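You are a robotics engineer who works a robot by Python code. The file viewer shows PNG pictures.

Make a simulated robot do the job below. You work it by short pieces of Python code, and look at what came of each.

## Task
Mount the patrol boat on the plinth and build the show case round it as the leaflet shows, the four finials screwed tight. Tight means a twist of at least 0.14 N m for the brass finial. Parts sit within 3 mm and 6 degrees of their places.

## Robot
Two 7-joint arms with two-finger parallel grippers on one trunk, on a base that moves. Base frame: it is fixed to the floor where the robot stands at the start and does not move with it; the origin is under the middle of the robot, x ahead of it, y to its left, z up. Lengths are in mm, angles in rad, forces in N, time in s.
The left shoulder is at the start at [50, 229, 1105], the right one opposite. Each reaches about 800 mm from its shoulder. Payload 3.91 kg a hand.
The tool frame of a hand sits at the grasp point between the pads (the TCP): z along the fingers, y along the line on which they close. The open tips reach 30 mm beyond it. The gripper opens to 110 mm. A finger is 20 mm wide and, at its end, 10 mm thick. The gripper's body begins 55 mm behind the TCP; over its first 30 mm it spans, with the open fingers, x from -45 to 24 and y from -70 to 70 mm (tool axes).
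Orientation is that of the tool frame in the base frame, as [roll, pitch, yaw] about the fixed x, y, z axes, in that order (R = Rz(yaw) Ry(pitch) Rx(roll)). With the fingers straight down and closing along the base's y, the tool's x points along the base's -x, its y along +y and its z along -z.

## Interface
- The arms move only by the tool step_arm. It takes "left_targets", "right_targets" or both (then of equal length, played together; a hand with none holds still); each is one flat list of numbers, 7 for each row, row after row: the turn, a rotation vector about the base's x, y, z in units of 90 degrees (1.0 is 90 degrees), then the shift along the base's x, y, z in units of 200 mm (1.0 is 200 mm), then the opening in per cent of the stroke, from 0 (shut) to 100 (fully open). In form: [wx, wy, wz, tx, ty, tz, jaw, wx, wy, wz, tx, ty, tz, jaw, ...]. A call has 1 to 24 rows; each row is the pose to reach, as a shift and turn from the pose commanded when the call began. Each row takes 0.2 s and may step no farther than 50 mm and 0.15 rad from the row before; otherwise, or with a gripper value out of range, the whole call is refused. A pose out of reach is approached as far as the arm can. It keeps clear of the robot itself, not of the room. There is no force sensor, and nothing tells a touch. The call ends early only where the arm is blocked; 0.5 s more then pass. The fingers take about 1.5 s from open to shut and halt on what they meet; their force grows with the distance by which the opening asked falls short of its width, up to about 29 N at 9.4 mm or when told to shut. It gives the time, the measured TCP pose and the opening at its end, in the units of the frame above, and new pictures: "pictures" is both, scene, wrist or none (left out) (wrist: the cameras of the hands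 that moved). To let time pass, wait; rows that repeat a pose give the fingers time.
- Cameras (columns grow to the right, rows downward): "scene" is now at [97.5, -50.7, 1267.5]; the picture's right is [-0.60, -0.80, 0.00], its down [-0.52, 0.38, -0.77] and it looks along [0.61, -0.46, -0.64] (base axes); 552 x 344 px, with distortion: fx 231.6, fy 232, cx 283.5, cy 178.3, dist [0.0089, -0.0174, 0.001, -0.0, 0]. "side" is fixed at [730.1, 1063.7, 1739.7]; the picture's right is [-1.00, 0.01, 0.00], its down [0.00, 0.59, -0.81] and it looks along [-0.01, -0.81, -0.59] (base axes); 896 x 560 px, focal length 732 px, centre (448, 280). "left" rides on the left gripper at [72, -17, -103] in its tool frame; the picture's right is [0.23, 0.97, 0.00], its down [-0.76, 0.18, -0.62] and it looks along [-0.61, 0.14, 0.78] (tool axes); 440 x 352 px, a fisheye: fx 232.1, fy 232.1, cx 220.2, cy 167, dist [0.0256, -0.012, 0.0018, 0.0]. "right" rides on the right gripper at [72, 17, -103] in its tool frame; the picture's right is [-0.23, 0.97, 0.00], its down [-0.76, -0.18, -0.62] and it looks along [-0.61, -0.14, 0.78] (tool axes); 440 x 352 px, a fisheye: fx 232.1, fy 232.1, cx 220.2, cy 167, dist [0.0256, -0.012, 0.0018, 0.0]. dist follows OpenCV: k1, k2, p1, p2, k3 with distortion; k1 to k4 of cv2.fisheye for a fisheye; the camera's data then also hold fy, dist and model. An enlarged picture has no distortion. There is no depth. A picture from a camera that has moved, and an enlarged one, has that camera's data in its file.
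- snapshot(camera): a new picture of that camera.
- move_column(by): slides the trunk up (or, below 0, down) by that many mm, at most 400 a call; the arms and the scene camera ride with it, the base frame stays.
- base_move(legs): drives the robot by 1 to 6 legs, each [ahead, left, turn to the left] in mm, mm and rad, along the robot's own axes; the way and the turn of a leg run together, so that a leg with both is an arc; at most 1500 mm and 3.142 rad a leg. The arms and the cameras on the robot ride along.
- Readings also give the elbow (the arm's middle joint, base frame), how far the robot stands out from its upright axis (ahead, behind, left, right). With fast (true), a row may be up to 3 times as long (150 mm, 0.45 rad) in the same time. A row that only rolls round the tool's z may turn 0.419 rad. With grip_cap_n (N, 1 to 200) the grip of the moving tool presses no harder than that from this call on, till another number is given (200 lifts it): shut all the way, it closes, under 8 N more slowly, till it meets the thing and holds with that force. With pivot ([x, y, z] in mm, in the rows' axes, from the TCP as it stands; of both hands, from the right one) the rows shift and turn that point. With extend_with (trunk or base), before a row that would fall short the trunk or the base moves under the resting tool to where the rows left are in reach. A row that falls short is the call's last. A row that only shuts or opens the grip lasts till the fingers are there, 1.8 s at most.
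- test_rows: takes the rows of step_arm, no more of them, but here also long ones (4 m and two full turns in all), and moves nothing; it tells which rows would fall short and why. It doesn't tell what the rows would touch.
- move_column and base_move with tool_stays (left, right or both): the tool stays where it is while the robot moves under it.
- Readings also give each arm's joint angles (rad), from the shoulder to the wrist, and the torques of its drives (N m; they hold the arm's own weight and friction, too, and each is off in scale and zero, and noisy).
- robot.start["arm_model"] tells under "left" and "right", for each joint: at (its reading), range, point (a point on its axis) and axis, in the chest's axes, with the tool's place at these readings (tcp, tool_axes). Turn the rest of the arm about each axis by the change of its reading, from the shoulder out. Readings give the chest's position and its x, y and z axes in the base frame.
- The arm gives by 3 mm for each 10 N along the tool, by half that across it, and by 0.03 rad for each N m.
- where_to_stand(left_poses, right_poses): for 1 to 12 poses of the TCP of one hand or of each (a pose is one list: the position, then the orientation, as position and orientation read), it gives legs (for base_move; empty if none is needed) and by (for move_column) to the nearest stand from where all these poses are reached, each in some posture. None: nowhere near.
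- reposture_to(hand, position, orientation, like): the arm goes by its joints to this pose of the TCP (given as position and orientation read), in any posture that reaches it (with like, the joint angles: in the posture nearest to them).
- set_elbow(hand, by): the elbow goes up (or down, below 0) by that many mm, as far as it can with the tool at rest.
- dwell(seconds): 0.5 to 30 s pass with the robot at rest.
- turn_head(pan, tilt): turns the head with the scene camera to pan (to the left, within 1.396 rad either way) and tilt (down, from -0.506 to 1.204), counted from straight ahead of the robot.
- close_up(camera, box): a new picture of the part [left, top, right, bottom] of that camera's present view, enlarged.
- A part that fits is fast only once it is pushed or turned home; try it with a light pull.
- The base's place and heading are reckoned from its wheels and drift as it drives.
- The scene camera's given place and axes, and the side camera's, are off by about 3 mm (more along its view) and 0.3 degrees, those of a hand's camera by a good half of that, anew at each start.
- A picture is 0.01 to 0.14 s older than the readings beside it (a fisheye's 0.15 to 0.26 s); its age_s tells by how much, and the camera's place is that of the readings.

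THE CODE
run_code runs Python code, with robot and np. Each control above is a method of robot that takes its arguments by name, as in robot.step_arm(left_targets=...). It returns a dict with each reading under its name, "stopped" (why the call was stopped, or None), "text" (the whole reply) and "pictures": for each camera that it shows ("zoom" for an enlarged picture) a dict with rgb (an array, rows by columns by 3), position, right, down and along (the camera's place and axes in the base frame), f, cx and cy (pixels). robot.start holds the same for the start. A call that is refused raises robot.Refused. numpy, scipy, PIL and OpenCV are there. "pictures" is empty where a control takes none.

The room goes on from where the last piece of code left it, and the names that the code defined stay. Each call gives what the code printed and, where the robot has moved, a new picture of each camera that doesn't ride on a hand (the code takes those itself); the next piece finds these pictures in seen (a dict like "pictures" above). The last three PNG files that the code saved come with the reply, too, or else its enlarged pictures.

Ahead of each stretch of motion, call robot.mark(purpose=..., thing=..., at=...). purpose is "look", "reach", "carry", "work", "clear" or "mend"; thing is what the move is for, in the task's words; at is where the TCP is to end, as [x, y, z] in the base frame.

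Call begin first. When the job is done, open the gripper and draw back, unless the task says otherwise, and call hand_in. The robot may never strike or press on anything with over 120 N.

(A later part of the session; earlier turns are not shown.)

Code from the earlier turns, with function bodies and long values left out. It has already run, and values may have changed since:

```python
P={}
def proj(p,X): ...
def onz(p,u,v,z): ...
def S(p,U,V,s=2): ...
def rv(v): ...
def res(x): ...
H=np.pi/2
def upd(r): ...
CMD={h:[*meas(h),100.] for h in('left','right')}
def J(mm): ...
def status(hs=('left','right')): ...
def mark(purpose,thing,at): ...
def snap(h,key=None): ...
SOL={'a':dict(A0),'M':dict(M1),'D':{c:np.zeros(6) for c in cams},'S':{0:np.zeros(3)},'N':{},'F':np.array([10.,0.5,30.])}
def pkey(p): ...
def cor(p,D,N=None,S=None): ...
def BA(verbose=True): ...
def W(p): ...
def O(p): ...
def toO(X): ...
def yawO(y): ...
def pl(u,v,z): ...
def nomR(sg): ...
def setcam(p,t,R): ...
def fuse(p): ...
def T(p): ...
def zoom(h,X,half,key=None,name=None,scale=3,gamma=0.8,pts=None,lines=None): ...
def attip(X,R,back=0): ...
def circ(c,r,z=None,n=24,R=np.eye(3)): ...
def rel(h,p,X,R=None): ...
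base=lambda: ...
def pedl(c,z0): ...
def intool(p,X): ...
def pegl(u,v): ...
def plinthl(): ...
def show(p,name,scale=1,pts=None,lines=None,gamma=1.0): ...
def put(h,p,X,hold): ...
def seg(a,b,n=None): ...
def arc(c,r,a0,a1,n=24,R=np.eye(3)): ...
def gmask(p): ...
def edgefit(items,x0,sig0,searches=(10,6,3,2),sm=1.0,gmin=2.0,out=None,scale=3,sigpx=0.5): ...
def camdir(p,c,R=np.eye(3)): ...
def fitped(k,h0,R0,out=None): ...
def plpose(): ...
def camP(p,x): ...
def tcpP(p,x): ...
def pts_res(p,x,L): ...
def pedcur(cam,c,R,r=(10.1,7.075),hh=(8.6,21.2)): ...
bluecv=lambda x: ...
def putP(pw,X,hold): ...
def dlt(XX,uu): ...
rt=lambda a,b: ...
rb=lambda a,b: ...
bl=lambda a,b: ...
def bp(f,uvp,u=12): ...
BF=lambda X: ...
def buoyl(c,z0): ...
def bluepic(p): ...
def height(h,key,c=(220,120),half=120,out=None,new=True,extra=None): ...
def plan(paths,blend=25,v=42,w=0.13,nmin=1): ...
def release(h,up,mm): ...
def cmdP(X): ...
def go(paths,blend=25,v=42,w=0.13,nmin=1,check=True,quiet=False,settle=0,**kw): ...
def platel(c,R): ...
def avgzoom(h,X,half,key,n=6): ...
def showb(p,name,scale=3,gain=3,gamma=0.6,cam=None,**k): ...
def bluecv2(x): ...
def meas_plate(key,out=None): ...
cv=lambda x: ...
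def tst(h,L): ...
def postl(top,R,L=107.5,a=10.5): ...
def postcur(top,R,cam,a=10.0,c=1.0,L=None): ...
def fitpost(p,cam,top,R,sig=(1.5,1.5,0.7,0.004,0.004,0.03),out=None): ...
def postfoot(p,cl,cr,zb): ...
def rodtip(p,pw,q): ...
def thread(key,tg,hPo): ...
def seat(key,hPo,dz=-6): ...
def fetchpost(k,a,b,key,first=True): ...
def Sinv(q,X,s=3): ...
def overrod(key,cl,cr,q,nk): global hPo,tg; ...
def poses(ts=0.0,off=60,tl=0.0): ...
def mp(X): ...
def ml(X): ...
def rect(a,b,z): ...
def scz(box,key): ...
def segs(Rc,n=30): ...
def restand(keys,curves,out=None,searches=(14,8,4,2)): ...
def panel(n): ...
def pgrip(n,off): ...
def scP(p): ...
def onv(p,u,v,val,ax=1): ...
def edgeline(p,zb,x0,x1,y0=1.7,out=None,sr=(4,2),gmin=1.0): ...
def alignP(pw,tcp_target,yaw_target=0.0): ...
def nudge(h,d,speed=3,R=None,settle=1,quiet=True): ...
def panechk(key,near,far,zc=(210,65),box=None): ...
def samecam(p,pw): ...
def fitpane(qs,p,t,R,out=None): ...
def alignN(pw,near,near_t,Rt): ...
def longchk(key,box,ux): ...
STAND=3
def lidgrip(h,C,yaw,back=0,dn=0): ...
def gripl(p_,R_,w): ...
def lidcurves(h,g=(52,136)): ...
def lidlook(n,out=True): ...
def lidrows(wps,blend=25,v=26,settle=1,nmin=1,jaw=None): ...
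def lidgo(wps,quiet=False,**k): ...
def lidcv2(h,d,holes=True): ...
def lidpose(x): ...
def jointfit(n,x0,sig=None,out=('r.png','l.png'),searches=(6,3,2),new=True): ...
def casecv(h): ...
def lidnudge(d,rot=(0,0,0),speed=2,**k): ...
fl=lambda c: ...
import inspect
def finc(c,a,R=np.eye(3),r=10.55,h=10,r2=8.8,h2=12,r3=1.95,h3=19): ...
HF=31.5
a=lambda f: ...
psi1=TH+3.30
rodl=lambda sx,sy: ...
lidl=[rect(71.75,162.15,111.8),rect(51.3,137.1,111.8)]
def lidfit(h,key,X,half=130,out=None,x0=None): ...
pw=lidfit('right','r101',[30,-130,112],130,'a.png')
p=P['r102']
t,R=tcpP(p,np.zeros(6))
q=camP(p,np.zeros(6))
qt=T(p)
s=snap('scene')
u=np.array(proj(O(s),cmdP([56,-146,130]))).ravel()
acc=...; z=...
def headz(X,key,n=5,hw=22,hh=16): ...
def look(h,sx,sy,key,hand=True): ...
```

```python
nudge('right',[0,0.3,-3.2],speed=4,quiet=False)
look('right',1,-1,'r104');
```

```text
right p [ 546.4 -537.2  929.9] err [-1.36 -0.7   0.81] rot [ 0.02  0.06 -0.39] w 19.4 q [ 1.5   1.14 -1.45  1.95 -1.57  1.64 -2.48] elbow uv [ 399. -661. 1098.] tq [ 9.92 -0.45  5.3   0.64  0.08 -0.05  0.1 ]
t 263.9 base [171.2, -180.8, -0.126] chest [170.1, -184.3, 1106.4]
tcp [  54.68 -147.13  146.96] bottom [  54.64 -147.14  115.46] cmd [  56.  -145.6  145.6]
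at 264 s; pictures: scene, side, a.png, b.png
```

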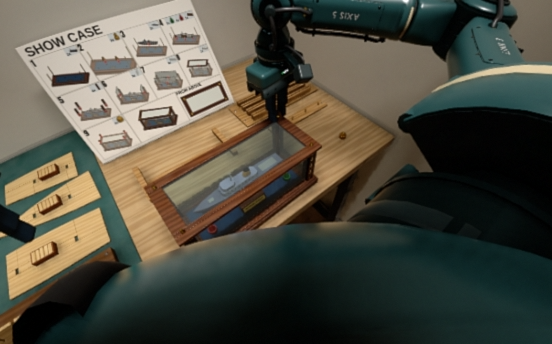

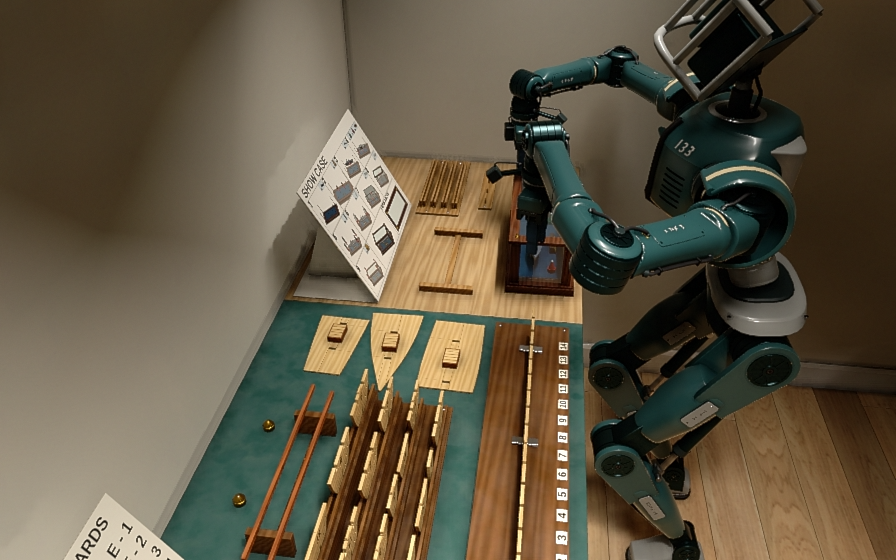

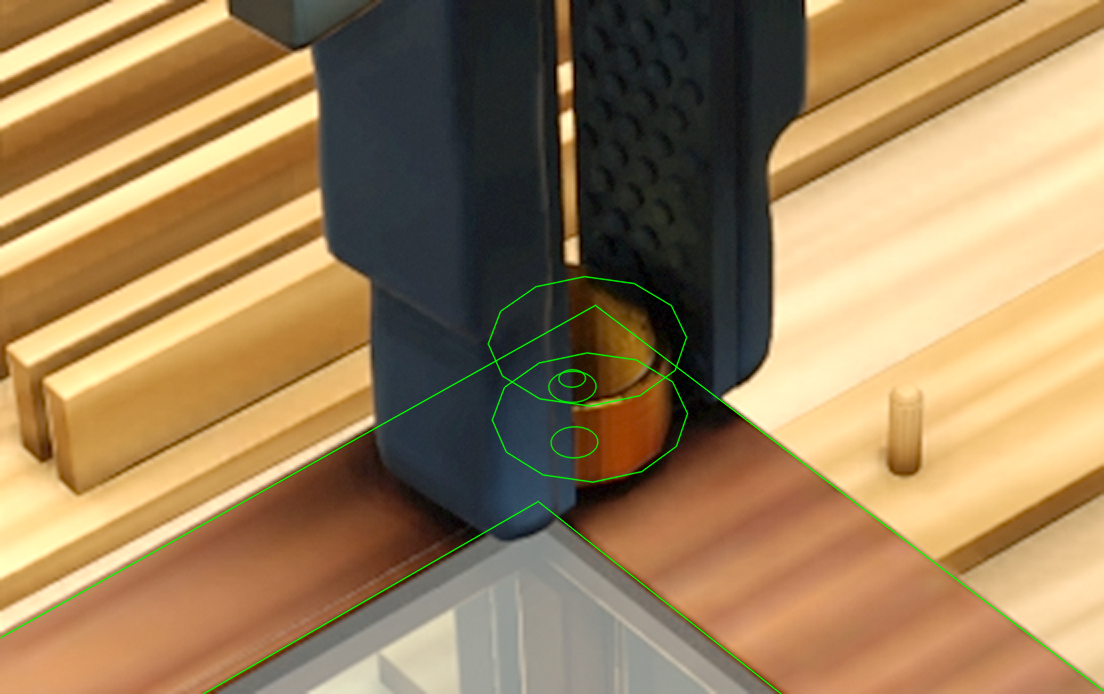

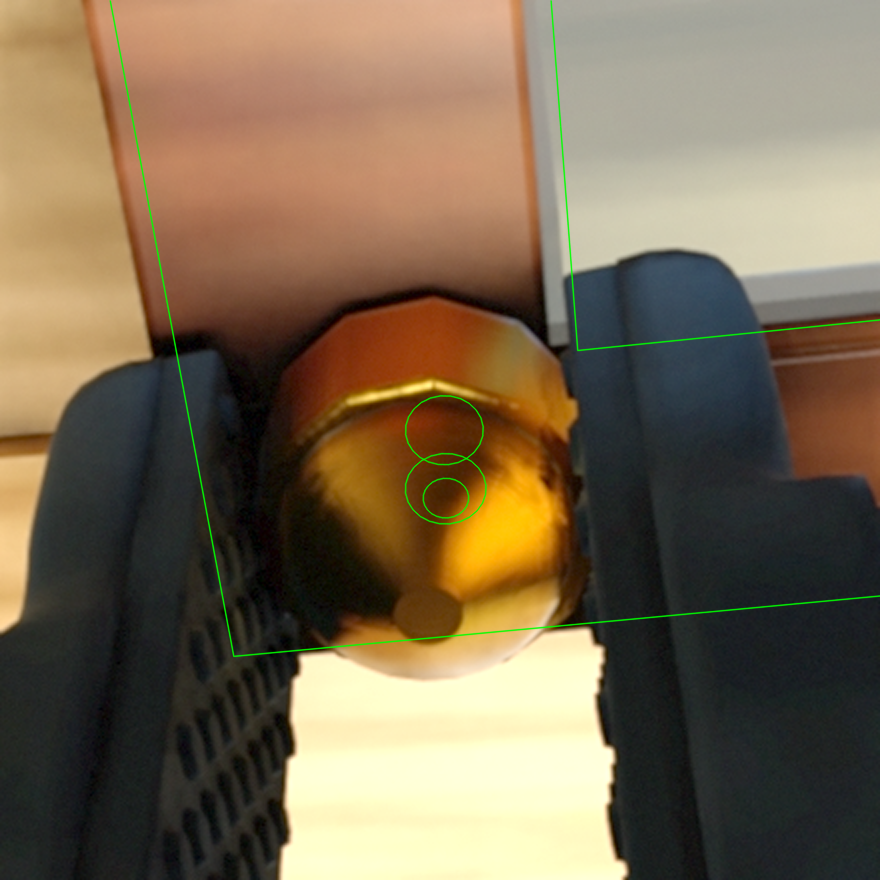

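```python
nudge('right',[0,0.0,-2.6],speed=4,quiet=False)
look('right',1,-1,'r105');
```

```text
right p [ 546.2 -537.1  929.8] err [-1.56 -0.6   3.31] rot [-0.09 -0.29  0.01] w 19.4 q [ 1.5   1.15 -1.45  1.95 -1.58  1.64 -2.48] elbow uv [ 399. -657. 1099.] tq [ 7.1  -0.81  3.56  1.47  0.59 -0.21  0.03]
t 264.6 base [171.2, -180.9, -0.126] chest [169.8, -184.2, 1106.5]
tcp [  54.95 -146.14  146.4 ] bottom [  55.11 -146.18  114.9 ] cmd [  56.  -145.6  143. ]
at 265 s; pictures: scene, side, a.png, b.png
```

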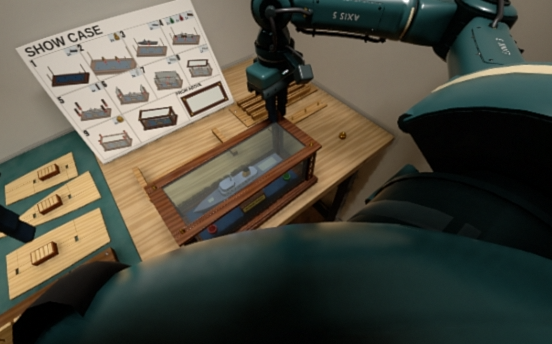

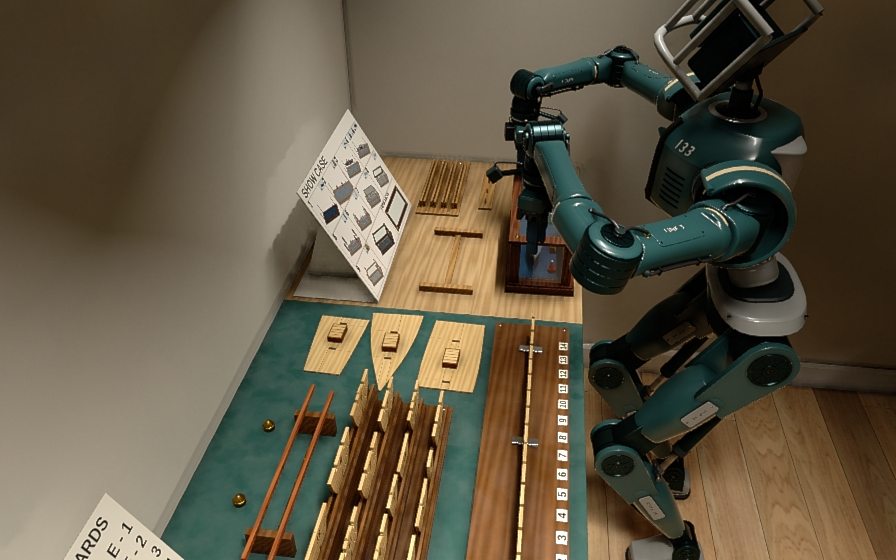

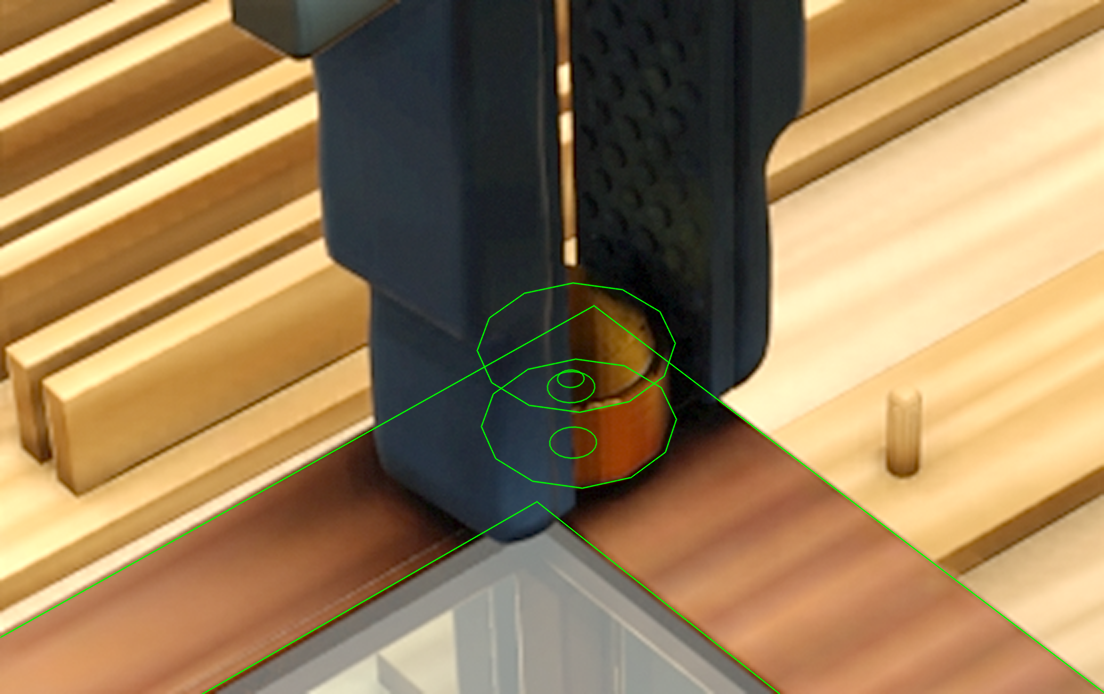

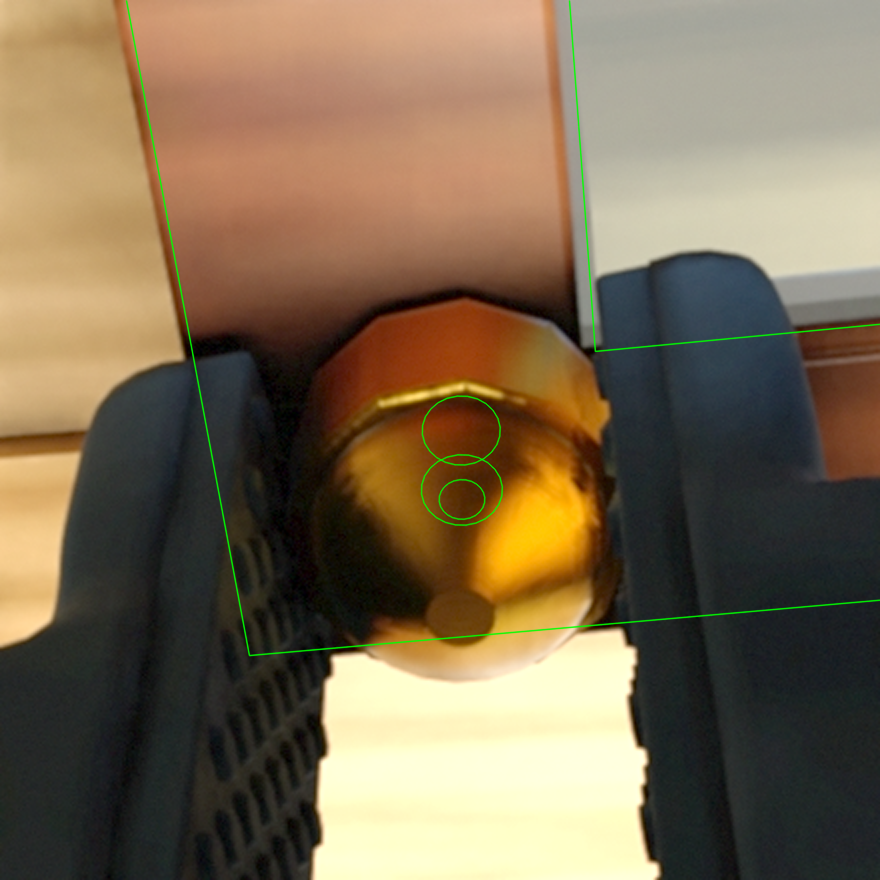

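```python
def roll(h,ang,step=0.40,jaws=None,tail=1,quiet=False,ease=True):
    "roll about the tool's z (positive = clockwise from above)"
    A=abs(ang);N=1
    while True:
        vel=np.array([min(1,(i+0.9)/1.5,(N-i-0.2)/1.6) for i in range(N)]) if ease and N>1 else np.ones(N)
        if vel.sum()*step>=A: break
        N+=1
    th=list(np.cumsum(vel)/vel.sum()*ang)+[ang]*tail;p0,R0,j0=CMD[h];o=[]
    js=[j0]*len(th) if jaws is None else jaws(len(th))
    for t_,j in zip(th,js): o+=[float(x) for x in R0[:,2]*t_/H]+[0.,0.,0.,float(j)]
    r=upd(robot.step_arm(**{h+'_targets':o}));CMD[h]=[p0,rv(R0[:,2]*ang)@R0,js[-1]]
    if r['stopped'] or 'short' in r['text']:
        print('!!',r['text']);status([h]);raise RuntimeError('stopped')
    if not quiet: status([h])
    return r
mark('work','brass finial',cmdP([56,-146,111.8+HF]))
roll('right',2.6,step=0.35)
look('right',1,-1,'r106');
```

```text
right p [ 547.7 -536.2  929.2] err [-0.06  0.3   2.71] rot [-0.   -0.27  0.29] w 19.4 q [ 1.45  1.14 -1.4   1.95 -1.6   1.64  0.12] elbow uv [ 402. -657. 1098.] tq [ 7.92 -0.39  4.24  1.03  0.56 -0.09  0.13]
t 266.8 base [171.2, -180.8, -0.126] chest [169.9, -184.9, 1112.0]
tcp [  56.58 -145.74  145.7 ] bottom [  56.72 -145.72  114.2 ] cmd [  56.  -145.6  143. ]
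at 267 s; pictures: scene, side, a.png, b.png
```

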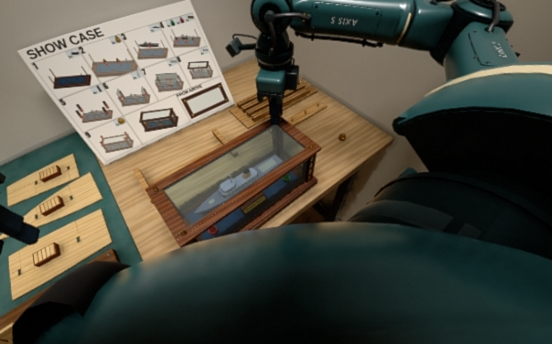

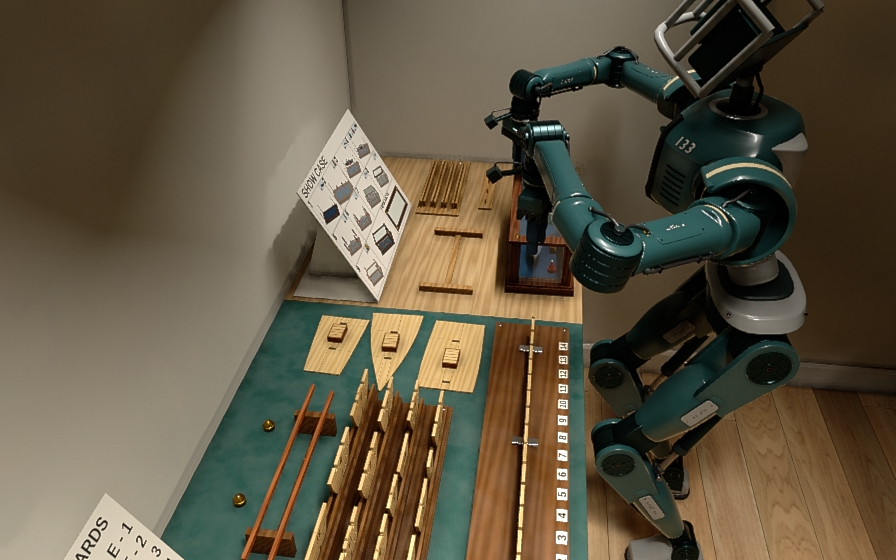

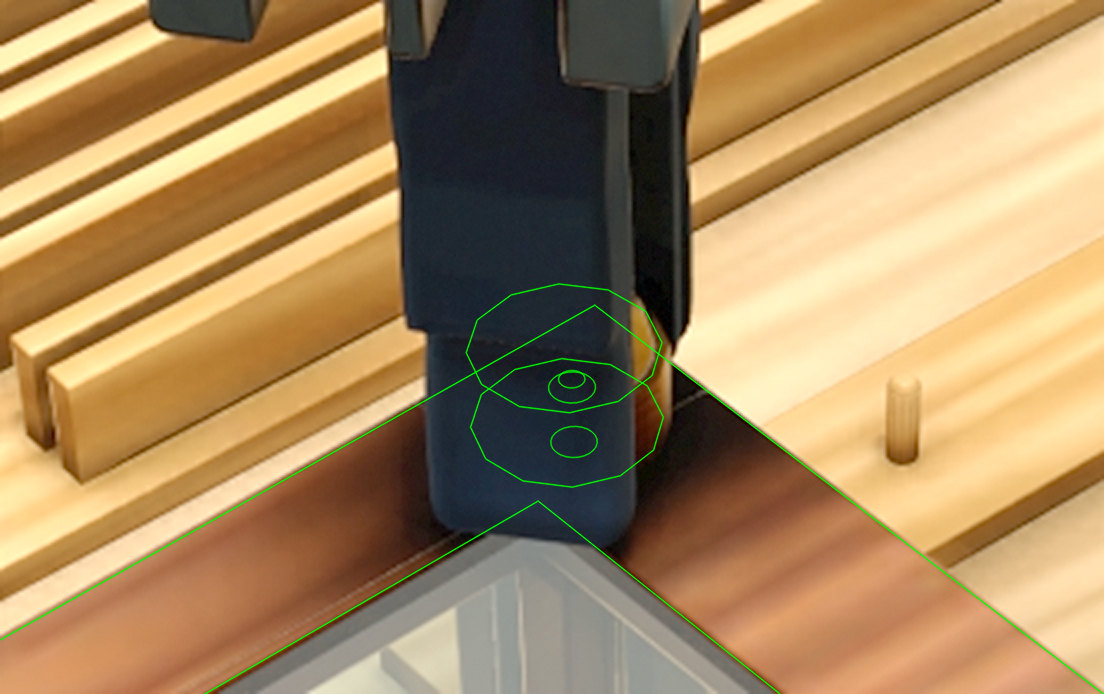

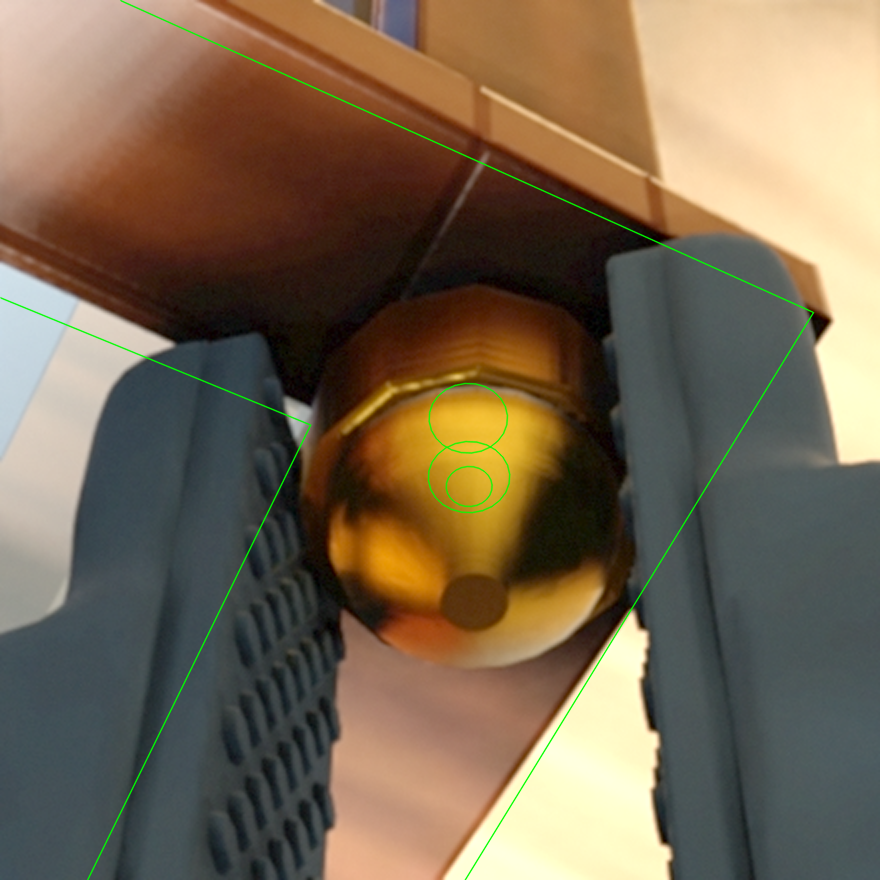

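```python
print(robot.snapshot(camera='right').keys())
roll('right',2.64,step=0.35)
look('right',1,-1,'r107');
```

```text
dict_keys(['stopped', 'text', 'taken', 'pictures'])
right p [ 547.5 -537.8  929.5] err [-0.26 -1.3   3.01] rot [-0.09 -0.39  0.17] w 19.4 q [ 1.4   1.14 -1.36  1.96 -1.62  1.65  2.76] elbow uv [ 397. -655. 1093.] tq [ 8.26  0.28  4.9   1.34  0.69 -0.09  0.15]
t 268.9 base [171.2, -180.8, -0.126] chest [170.4, -183.9, 1116.2]
tcp [  56.25 -146.92  146.28] bottom [  56.48 -146.96  114.79] cmd [  56.  -145.6  143. ]
at 269 s; pictures: scene, side, a.png, b.png
```

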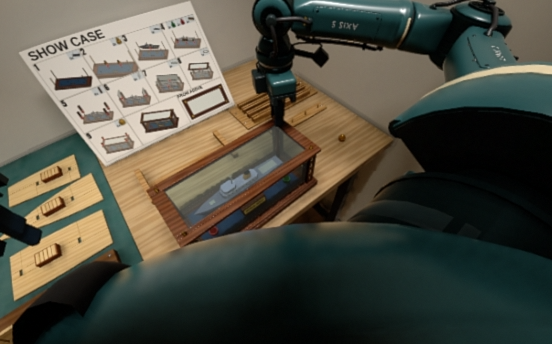

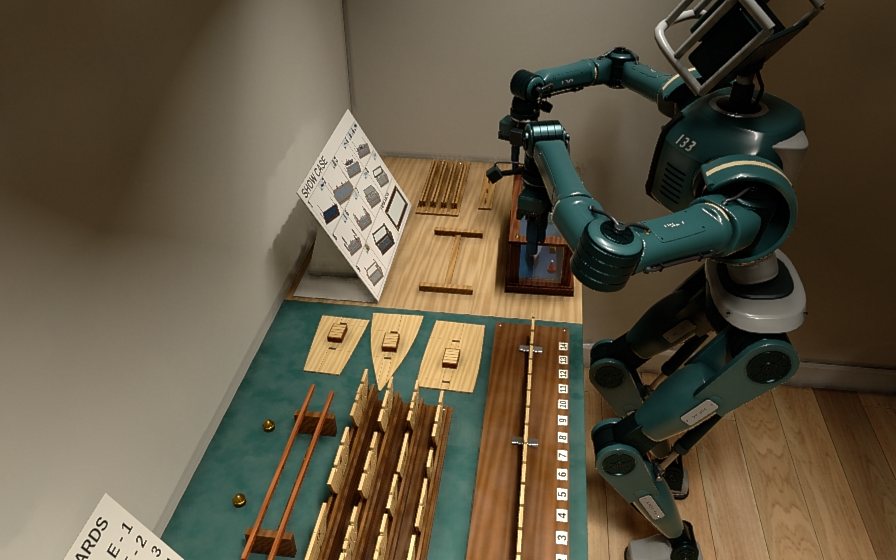

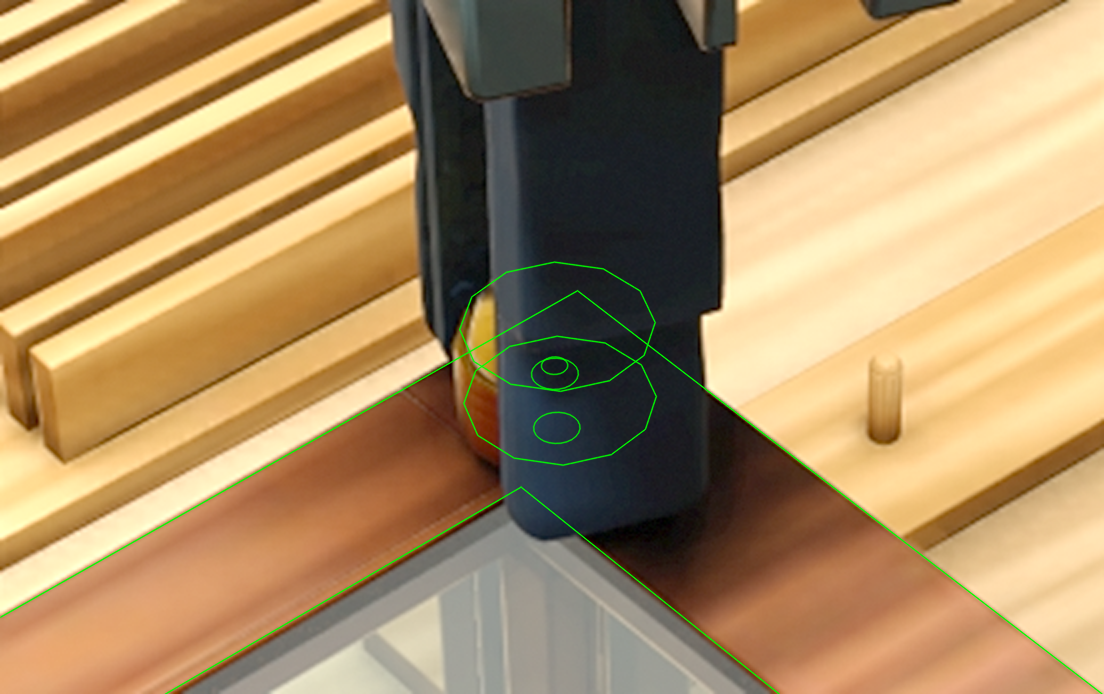

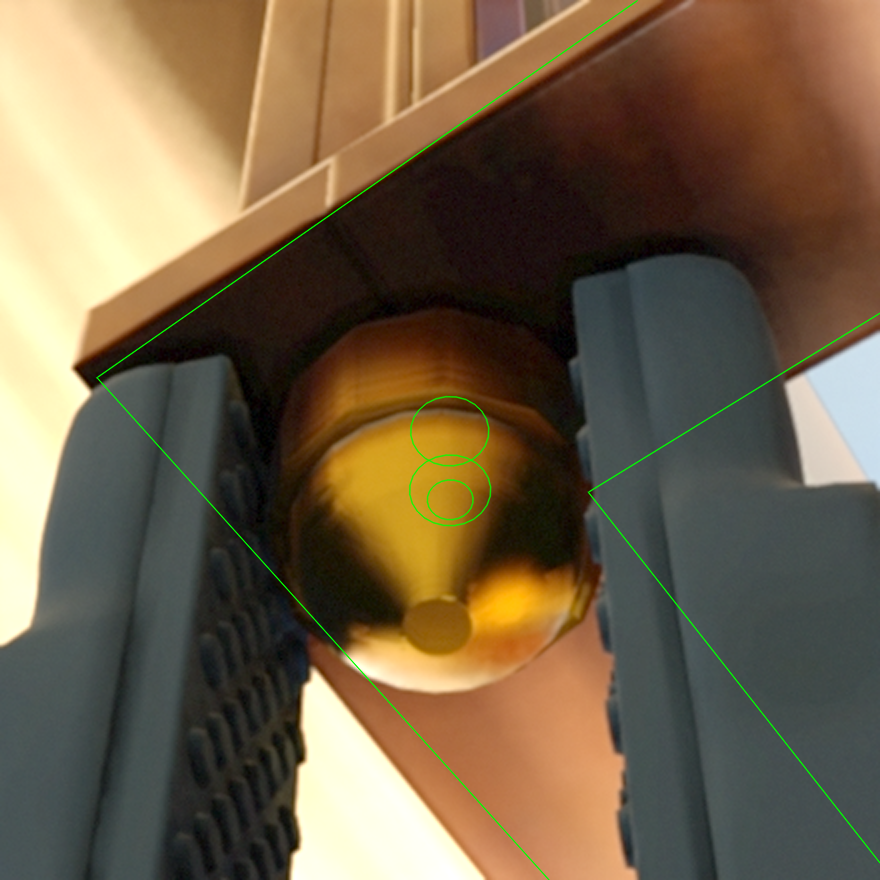

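```python
def rollrows(ang,step=0.40):
    A=abs(ang);N=1
    while True:
        vel=np.array([min(1,(i+0.9)/1.5,(N-i-0.2)/1.6) for i in range(N)]) if N>1 else np.ones(N)
        if vel.sum()*step>=A: break
        N+=1
    return list(np.cumsum(vel)/vel.sum()*ang)
def seq(h,L,quiet=False,**kw):
    "L: rows of (roll, shift in base axes, jaw) from the present command"
    p0,R0,j0=CMD[h];o=[]
    for t_,d,j in L: o+=[float(x) for x in R0[:,2]*t_/H]+[float(x)/200 for x in d]+[float(j)]
    r=upd(robot.step_arm(**{h+'_targets':o},**kw));t_,d,j=L[-1];CMD[h]=[p0+np.array(d,float),rv(R0[:,2]*t_)@R0,j]
    if r['stopped'] or 'short' in r['text']:
        print('!!',r['text']);status([h]);raise RuntimeError('stopped')
    if not quiet: status([h])
    return r
def windback(h,ang,up,dxy=(0,0),mm=29):
    d=plpose()[1]@np.array([dxy[0],dxy[1],up]);j0=CMD[h][2];jo=J(mm)
    return seq(h,[(0,d,j0),(0,d,jo)]+[(t_,d,jo) for t_ in rollrows(-ang)]+[(-ang,d,jo)])
mark('work','brass finial',cmdP([56,-146,114+HF]))
windback('right',np.radians(300),2.2,(0.2,-0.3))
look('right',1,-1,'r108');
```

```text
right p [ 546.5 -537.   929.6] err [-1.42 -0.18  0.91] rot [-0.32 -0.   -0.05] w 28.6 q [ 1.45  1.14 -1.41  1.95 -1.6   1.64 -2.47] elbow uv [ 401. -657. 1099.] tq [10.27 -0.08  5.87  0.73  0.03  0.01  0.13]
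t 272.6 base [171.2, -180.8, -0.126] chest [171.0, -184.4, 1112.4]
tcp [  54.55 -145.28  146.34] bottom [  54.56 -145.46  114.84] cmd [  56.2 -145.9  145.2]
at 273 s; pictures: scene, side, a.png, b.png
```

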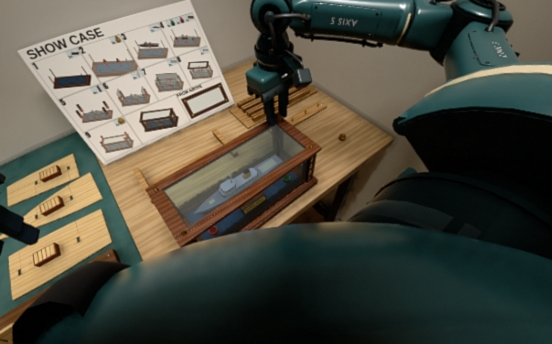

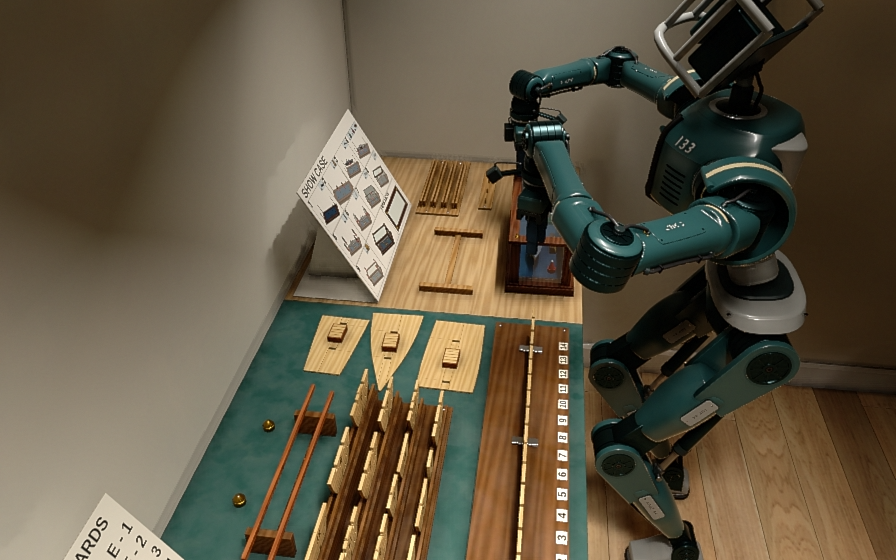

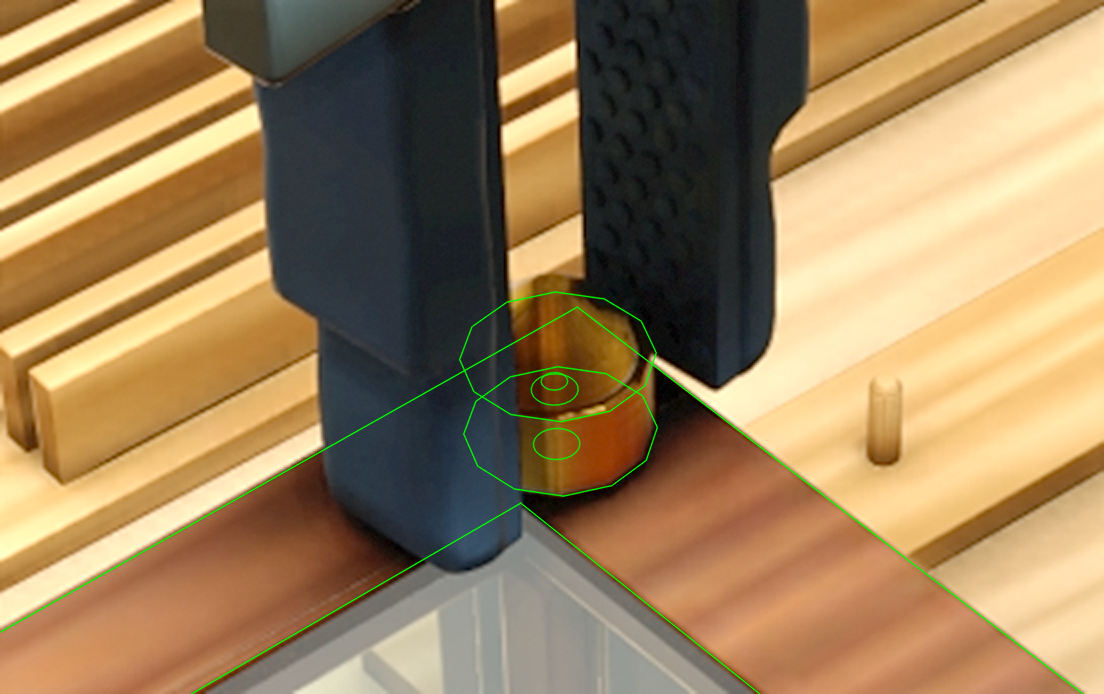

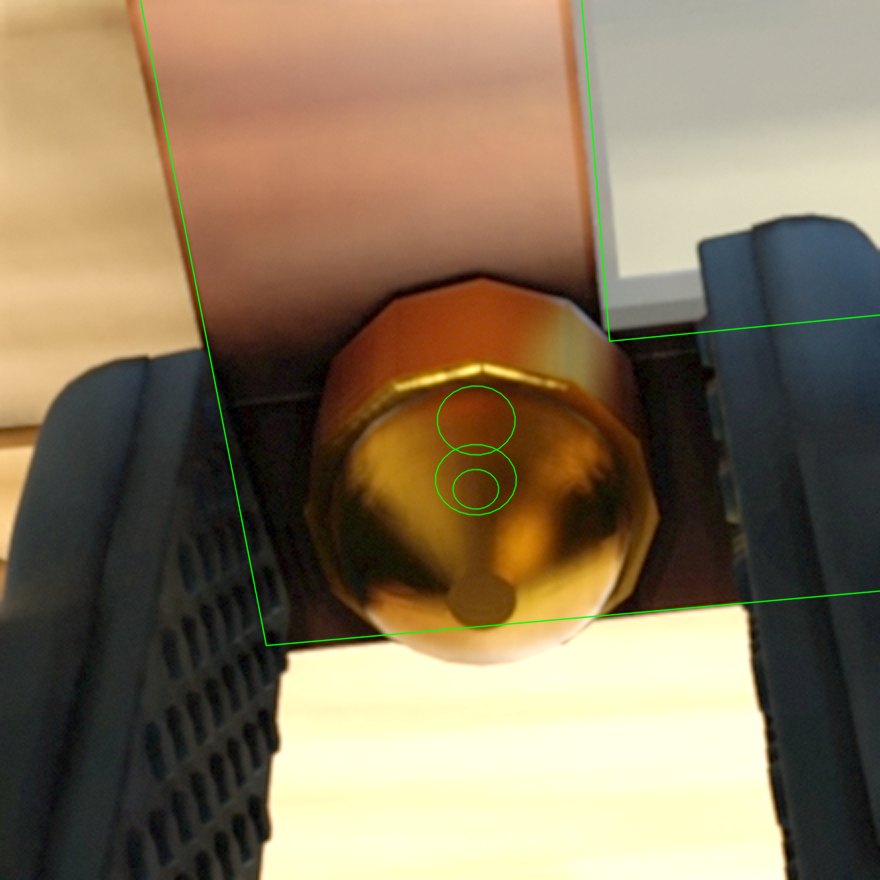

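```python
def finh(key,sx,sy,a_,z0,out=None,vis=(-2.0,0.3)):
    z=P[key];cam=scP(z);c=np.array([56*sx,146*sy,0.])
    d=cam['position'][:2]-c[:2];ac=np.arctan2(d[1],d[0])
    def cv(x):
        o=[]
        for k in range(-12,24):
            a1=a_+k*np.pi/6;m=(a1+np.pi/12-ac+np.pi)%(2*np.pi)-np.pi
            if k>=0 and k<12 and vis[0]<m<vis[1]:
                A=c+[10.35*np.cos(a1),10.35*np.sin(a1),x[0]];B=c+[10.35*np.cos(a1+np.pi/6),10.35*np.sin(a1+np.pi/6),x[0]]
                o.append(np.linspace(A,B,10)[1:-1])
        return o
    x,sd=edgefit([(z,lambda x:cam,cv,False)],[z0],[3],searches=(5,3),out=[out],scale=2);print(key,'bottom z',x,sd);return x[0]
a_=psi1-yawO(SOL['a']['pyaw'])+np.pi/12
finh('sr105',1,-1,a_,114.2,'a.png',vis=(0,1.1));finh('sr108',1,-1,a_,113.3,'b.png',vis=(0,1.1))
qt=T(P['r108']);print([onz(*S(qt,482,600,2),z) for z in(12.5,13.5,14.5)])
qt=T(P['r105']);print([onz(*S(qt,461,617,2),z) for z in(12.5,)])
```

```text
n 16 mad px 0.09
sr105 bottom z [114.36] [0.04]
n 16 mad px 0.04
sr108 bottom z [113.68] [0.04]
[array([-0.69, -0.24, 12.5 ]), array([-1.33, -0.38, 13.5 ]), array([-1.97, -0.52, 14.5 ])]
[array([-0.6 ,  0.01, 12.5 ])]
at 273 s; pictures: a.png, b.png
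```

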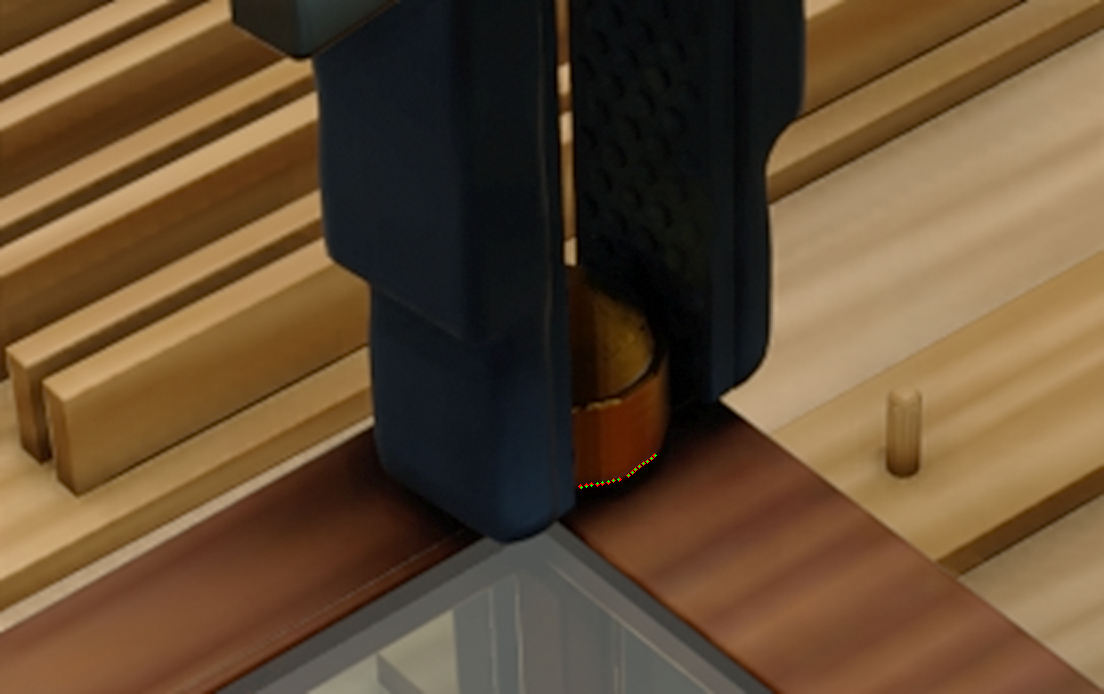

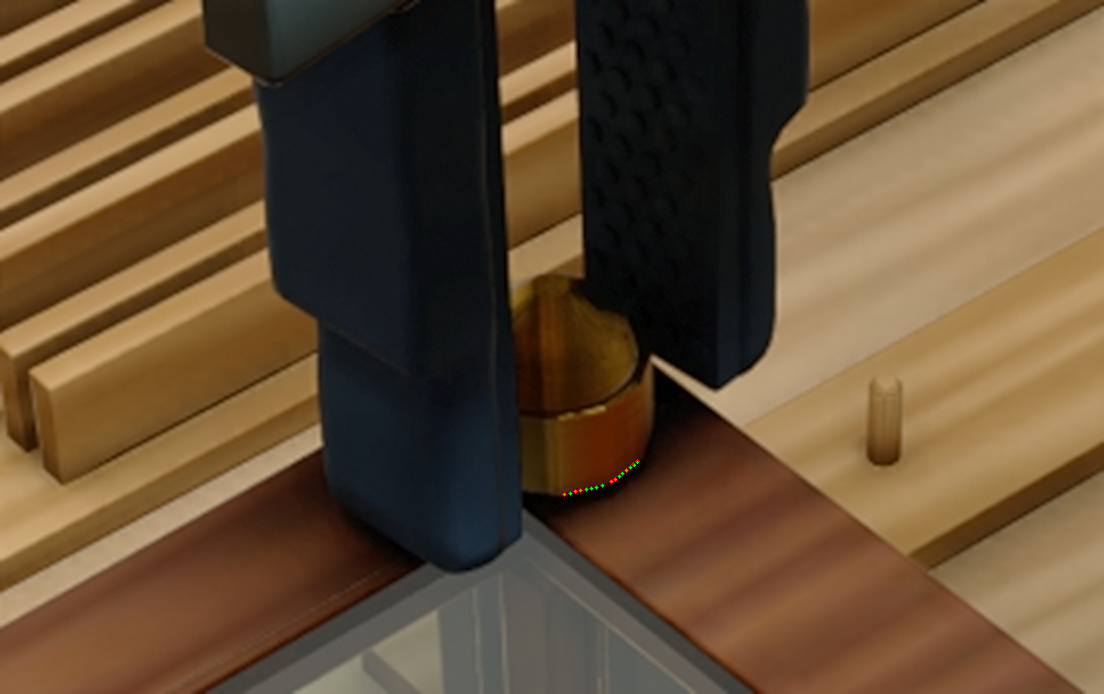

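```python
def stroke(h,ang,dxy=(0,0),press=1.2,cap=18,step=0.40):
    d0=plpose()[1]@np.array([dxy[0],dxy[1],0]);d=d0+[0,0,-press];jo=CMD[h][2]
    L=([(0,d0,jo)] if np.any(dxy) else [])+[(0,d0,0),(0,d,0)]+[(t_,d,0) for t_ in rollrows(ang,step)]+[(ang,d,0)]
    return seq(h,L,grip_cap_n=cap)
stroke('right',np.radians(300),(0.6,-0.1))
windback('right',np.radians(300),0.6)
look('right',1,-1,'r109');finh('sr109',1,-1,a_,113.0,'a.png',vis=(0,1.1))
```

```text
right p [ 548.4 -536.7  928.5] err [-0.11  0.28  1.01] rot [-0.03  0.06 -0.29] w 19.6 q [ 1.37  1.13 -1.33  1.95 -1.62  1.66  2.76] elbow uv [ 400. -655. 1088.] tq [10.59  0.89  6.32  0.79 -0.02  0.12  0.15]
t 277.0 base [171.2, -180.8, -0.126] chest [171.5, -184.9, 1117.3]
right p [ 548.  -536.5  928.4] err [-0.51  0.48  0.31] rot [-0.03 -0.06  0.18] w 28.7 q [ 1.4   1.14 -1.37  1.95 -1.62  1.64 -2.48] elbow uv [ 397. -654. 1100.] tq [11.04  0.91  6.27  0.98  0.15  0.1   0.12]
t 280.8 base [171.2, -180.8, -0.126] chest [171.0, -184.0, 1120.3]
tcp [  56.18 -145.77  144.61] bottom [  56.22 -145.79  113.11] cmd [  56.8 -146.   144.6]
n 16 mad px 0.10
sr109 bottom z [112.99] [0.04]
at 281 s; pictures: scene, side, b.png, a.png
```

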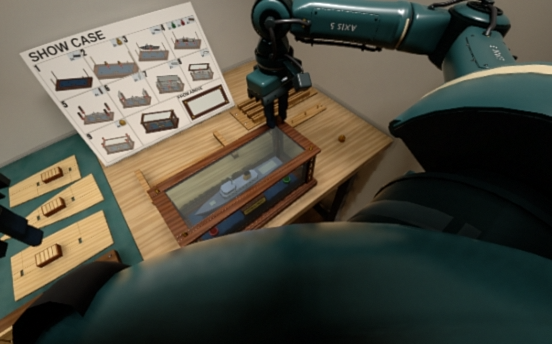

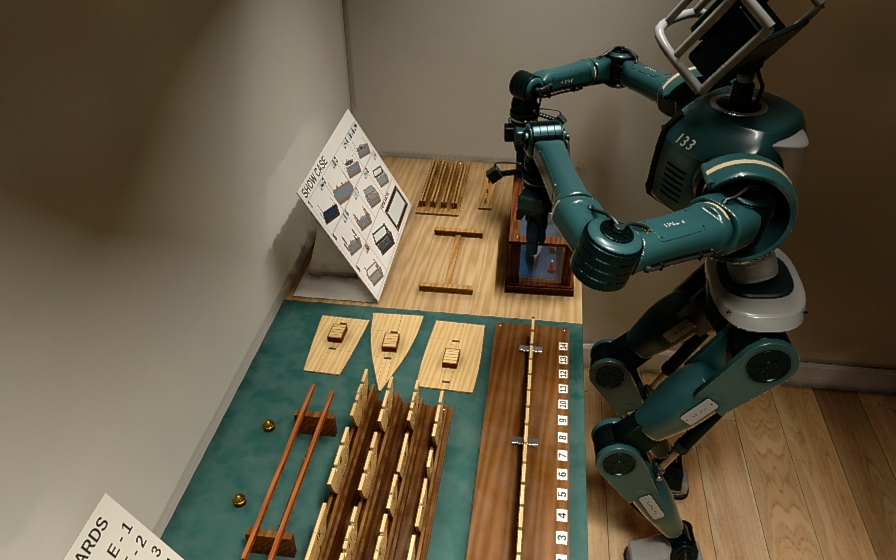

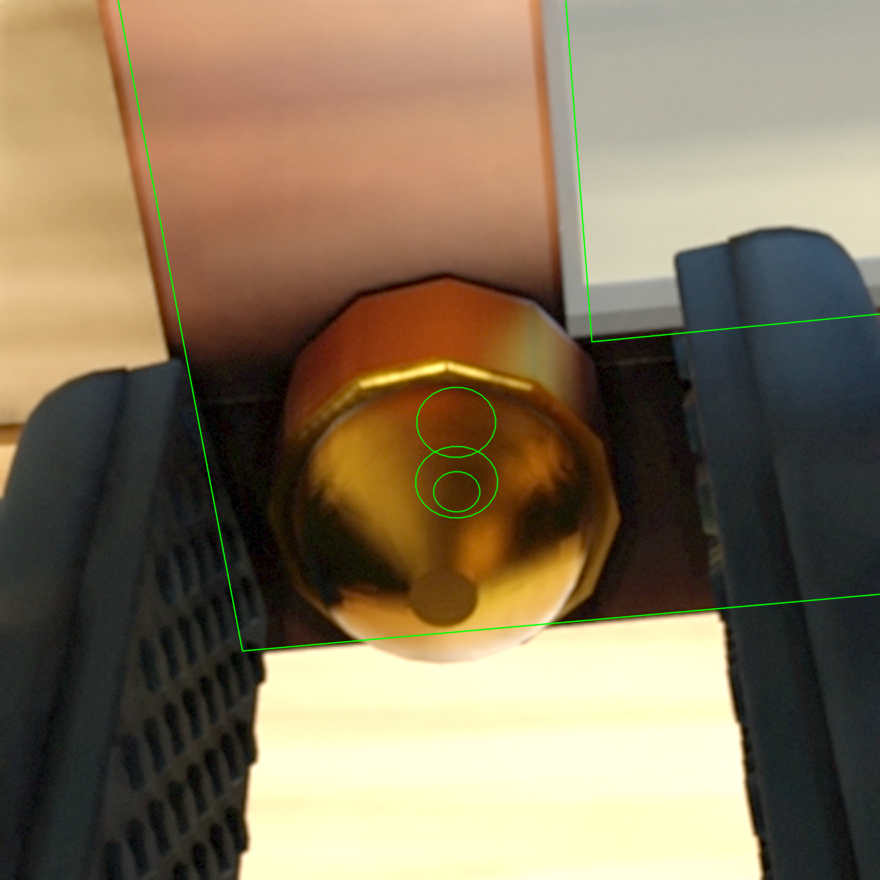

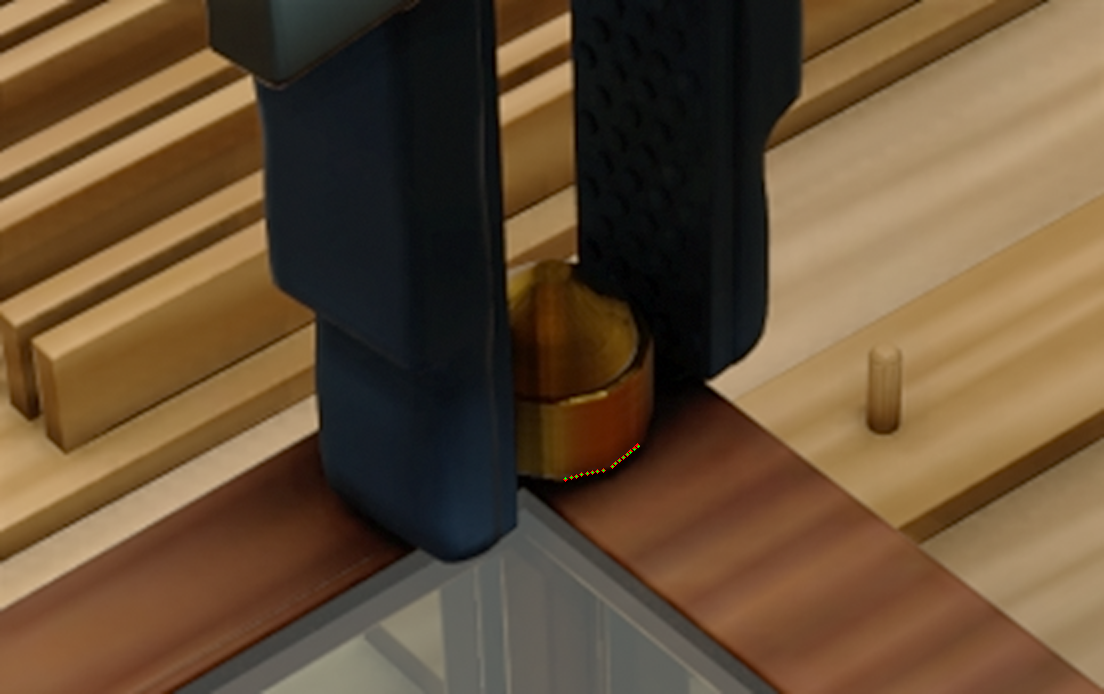

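```python
stroke('right',np.radians(300),(0,0),press=0.9,cap=14)
look('right',1,-1,'r110');
```

```text
right p [ 547.8 -536.7  927.2] err [-0.71  0.28  0.01] rot [ 0.   -0.11 -0.23] w 19.9 q [ 1.35  1.13 -1.31  1.95 -1.64  1.66  2.76] elbow uv [ 399. -655. 1092.] tq [10.98  1.01  6.1   1.18  0.03  0.13  0.14]
t 285.2 base [171.2, -180.8, -0.126] chest [171.2, -183.0, 1119.0]
tcp [  55.66 -146.52  143.74] bottom [  55.75 -146.51  112.24] cmd [  56.8 -146.   143.7]
at 285 s; pictures: scene, side, a.png, b.png
```

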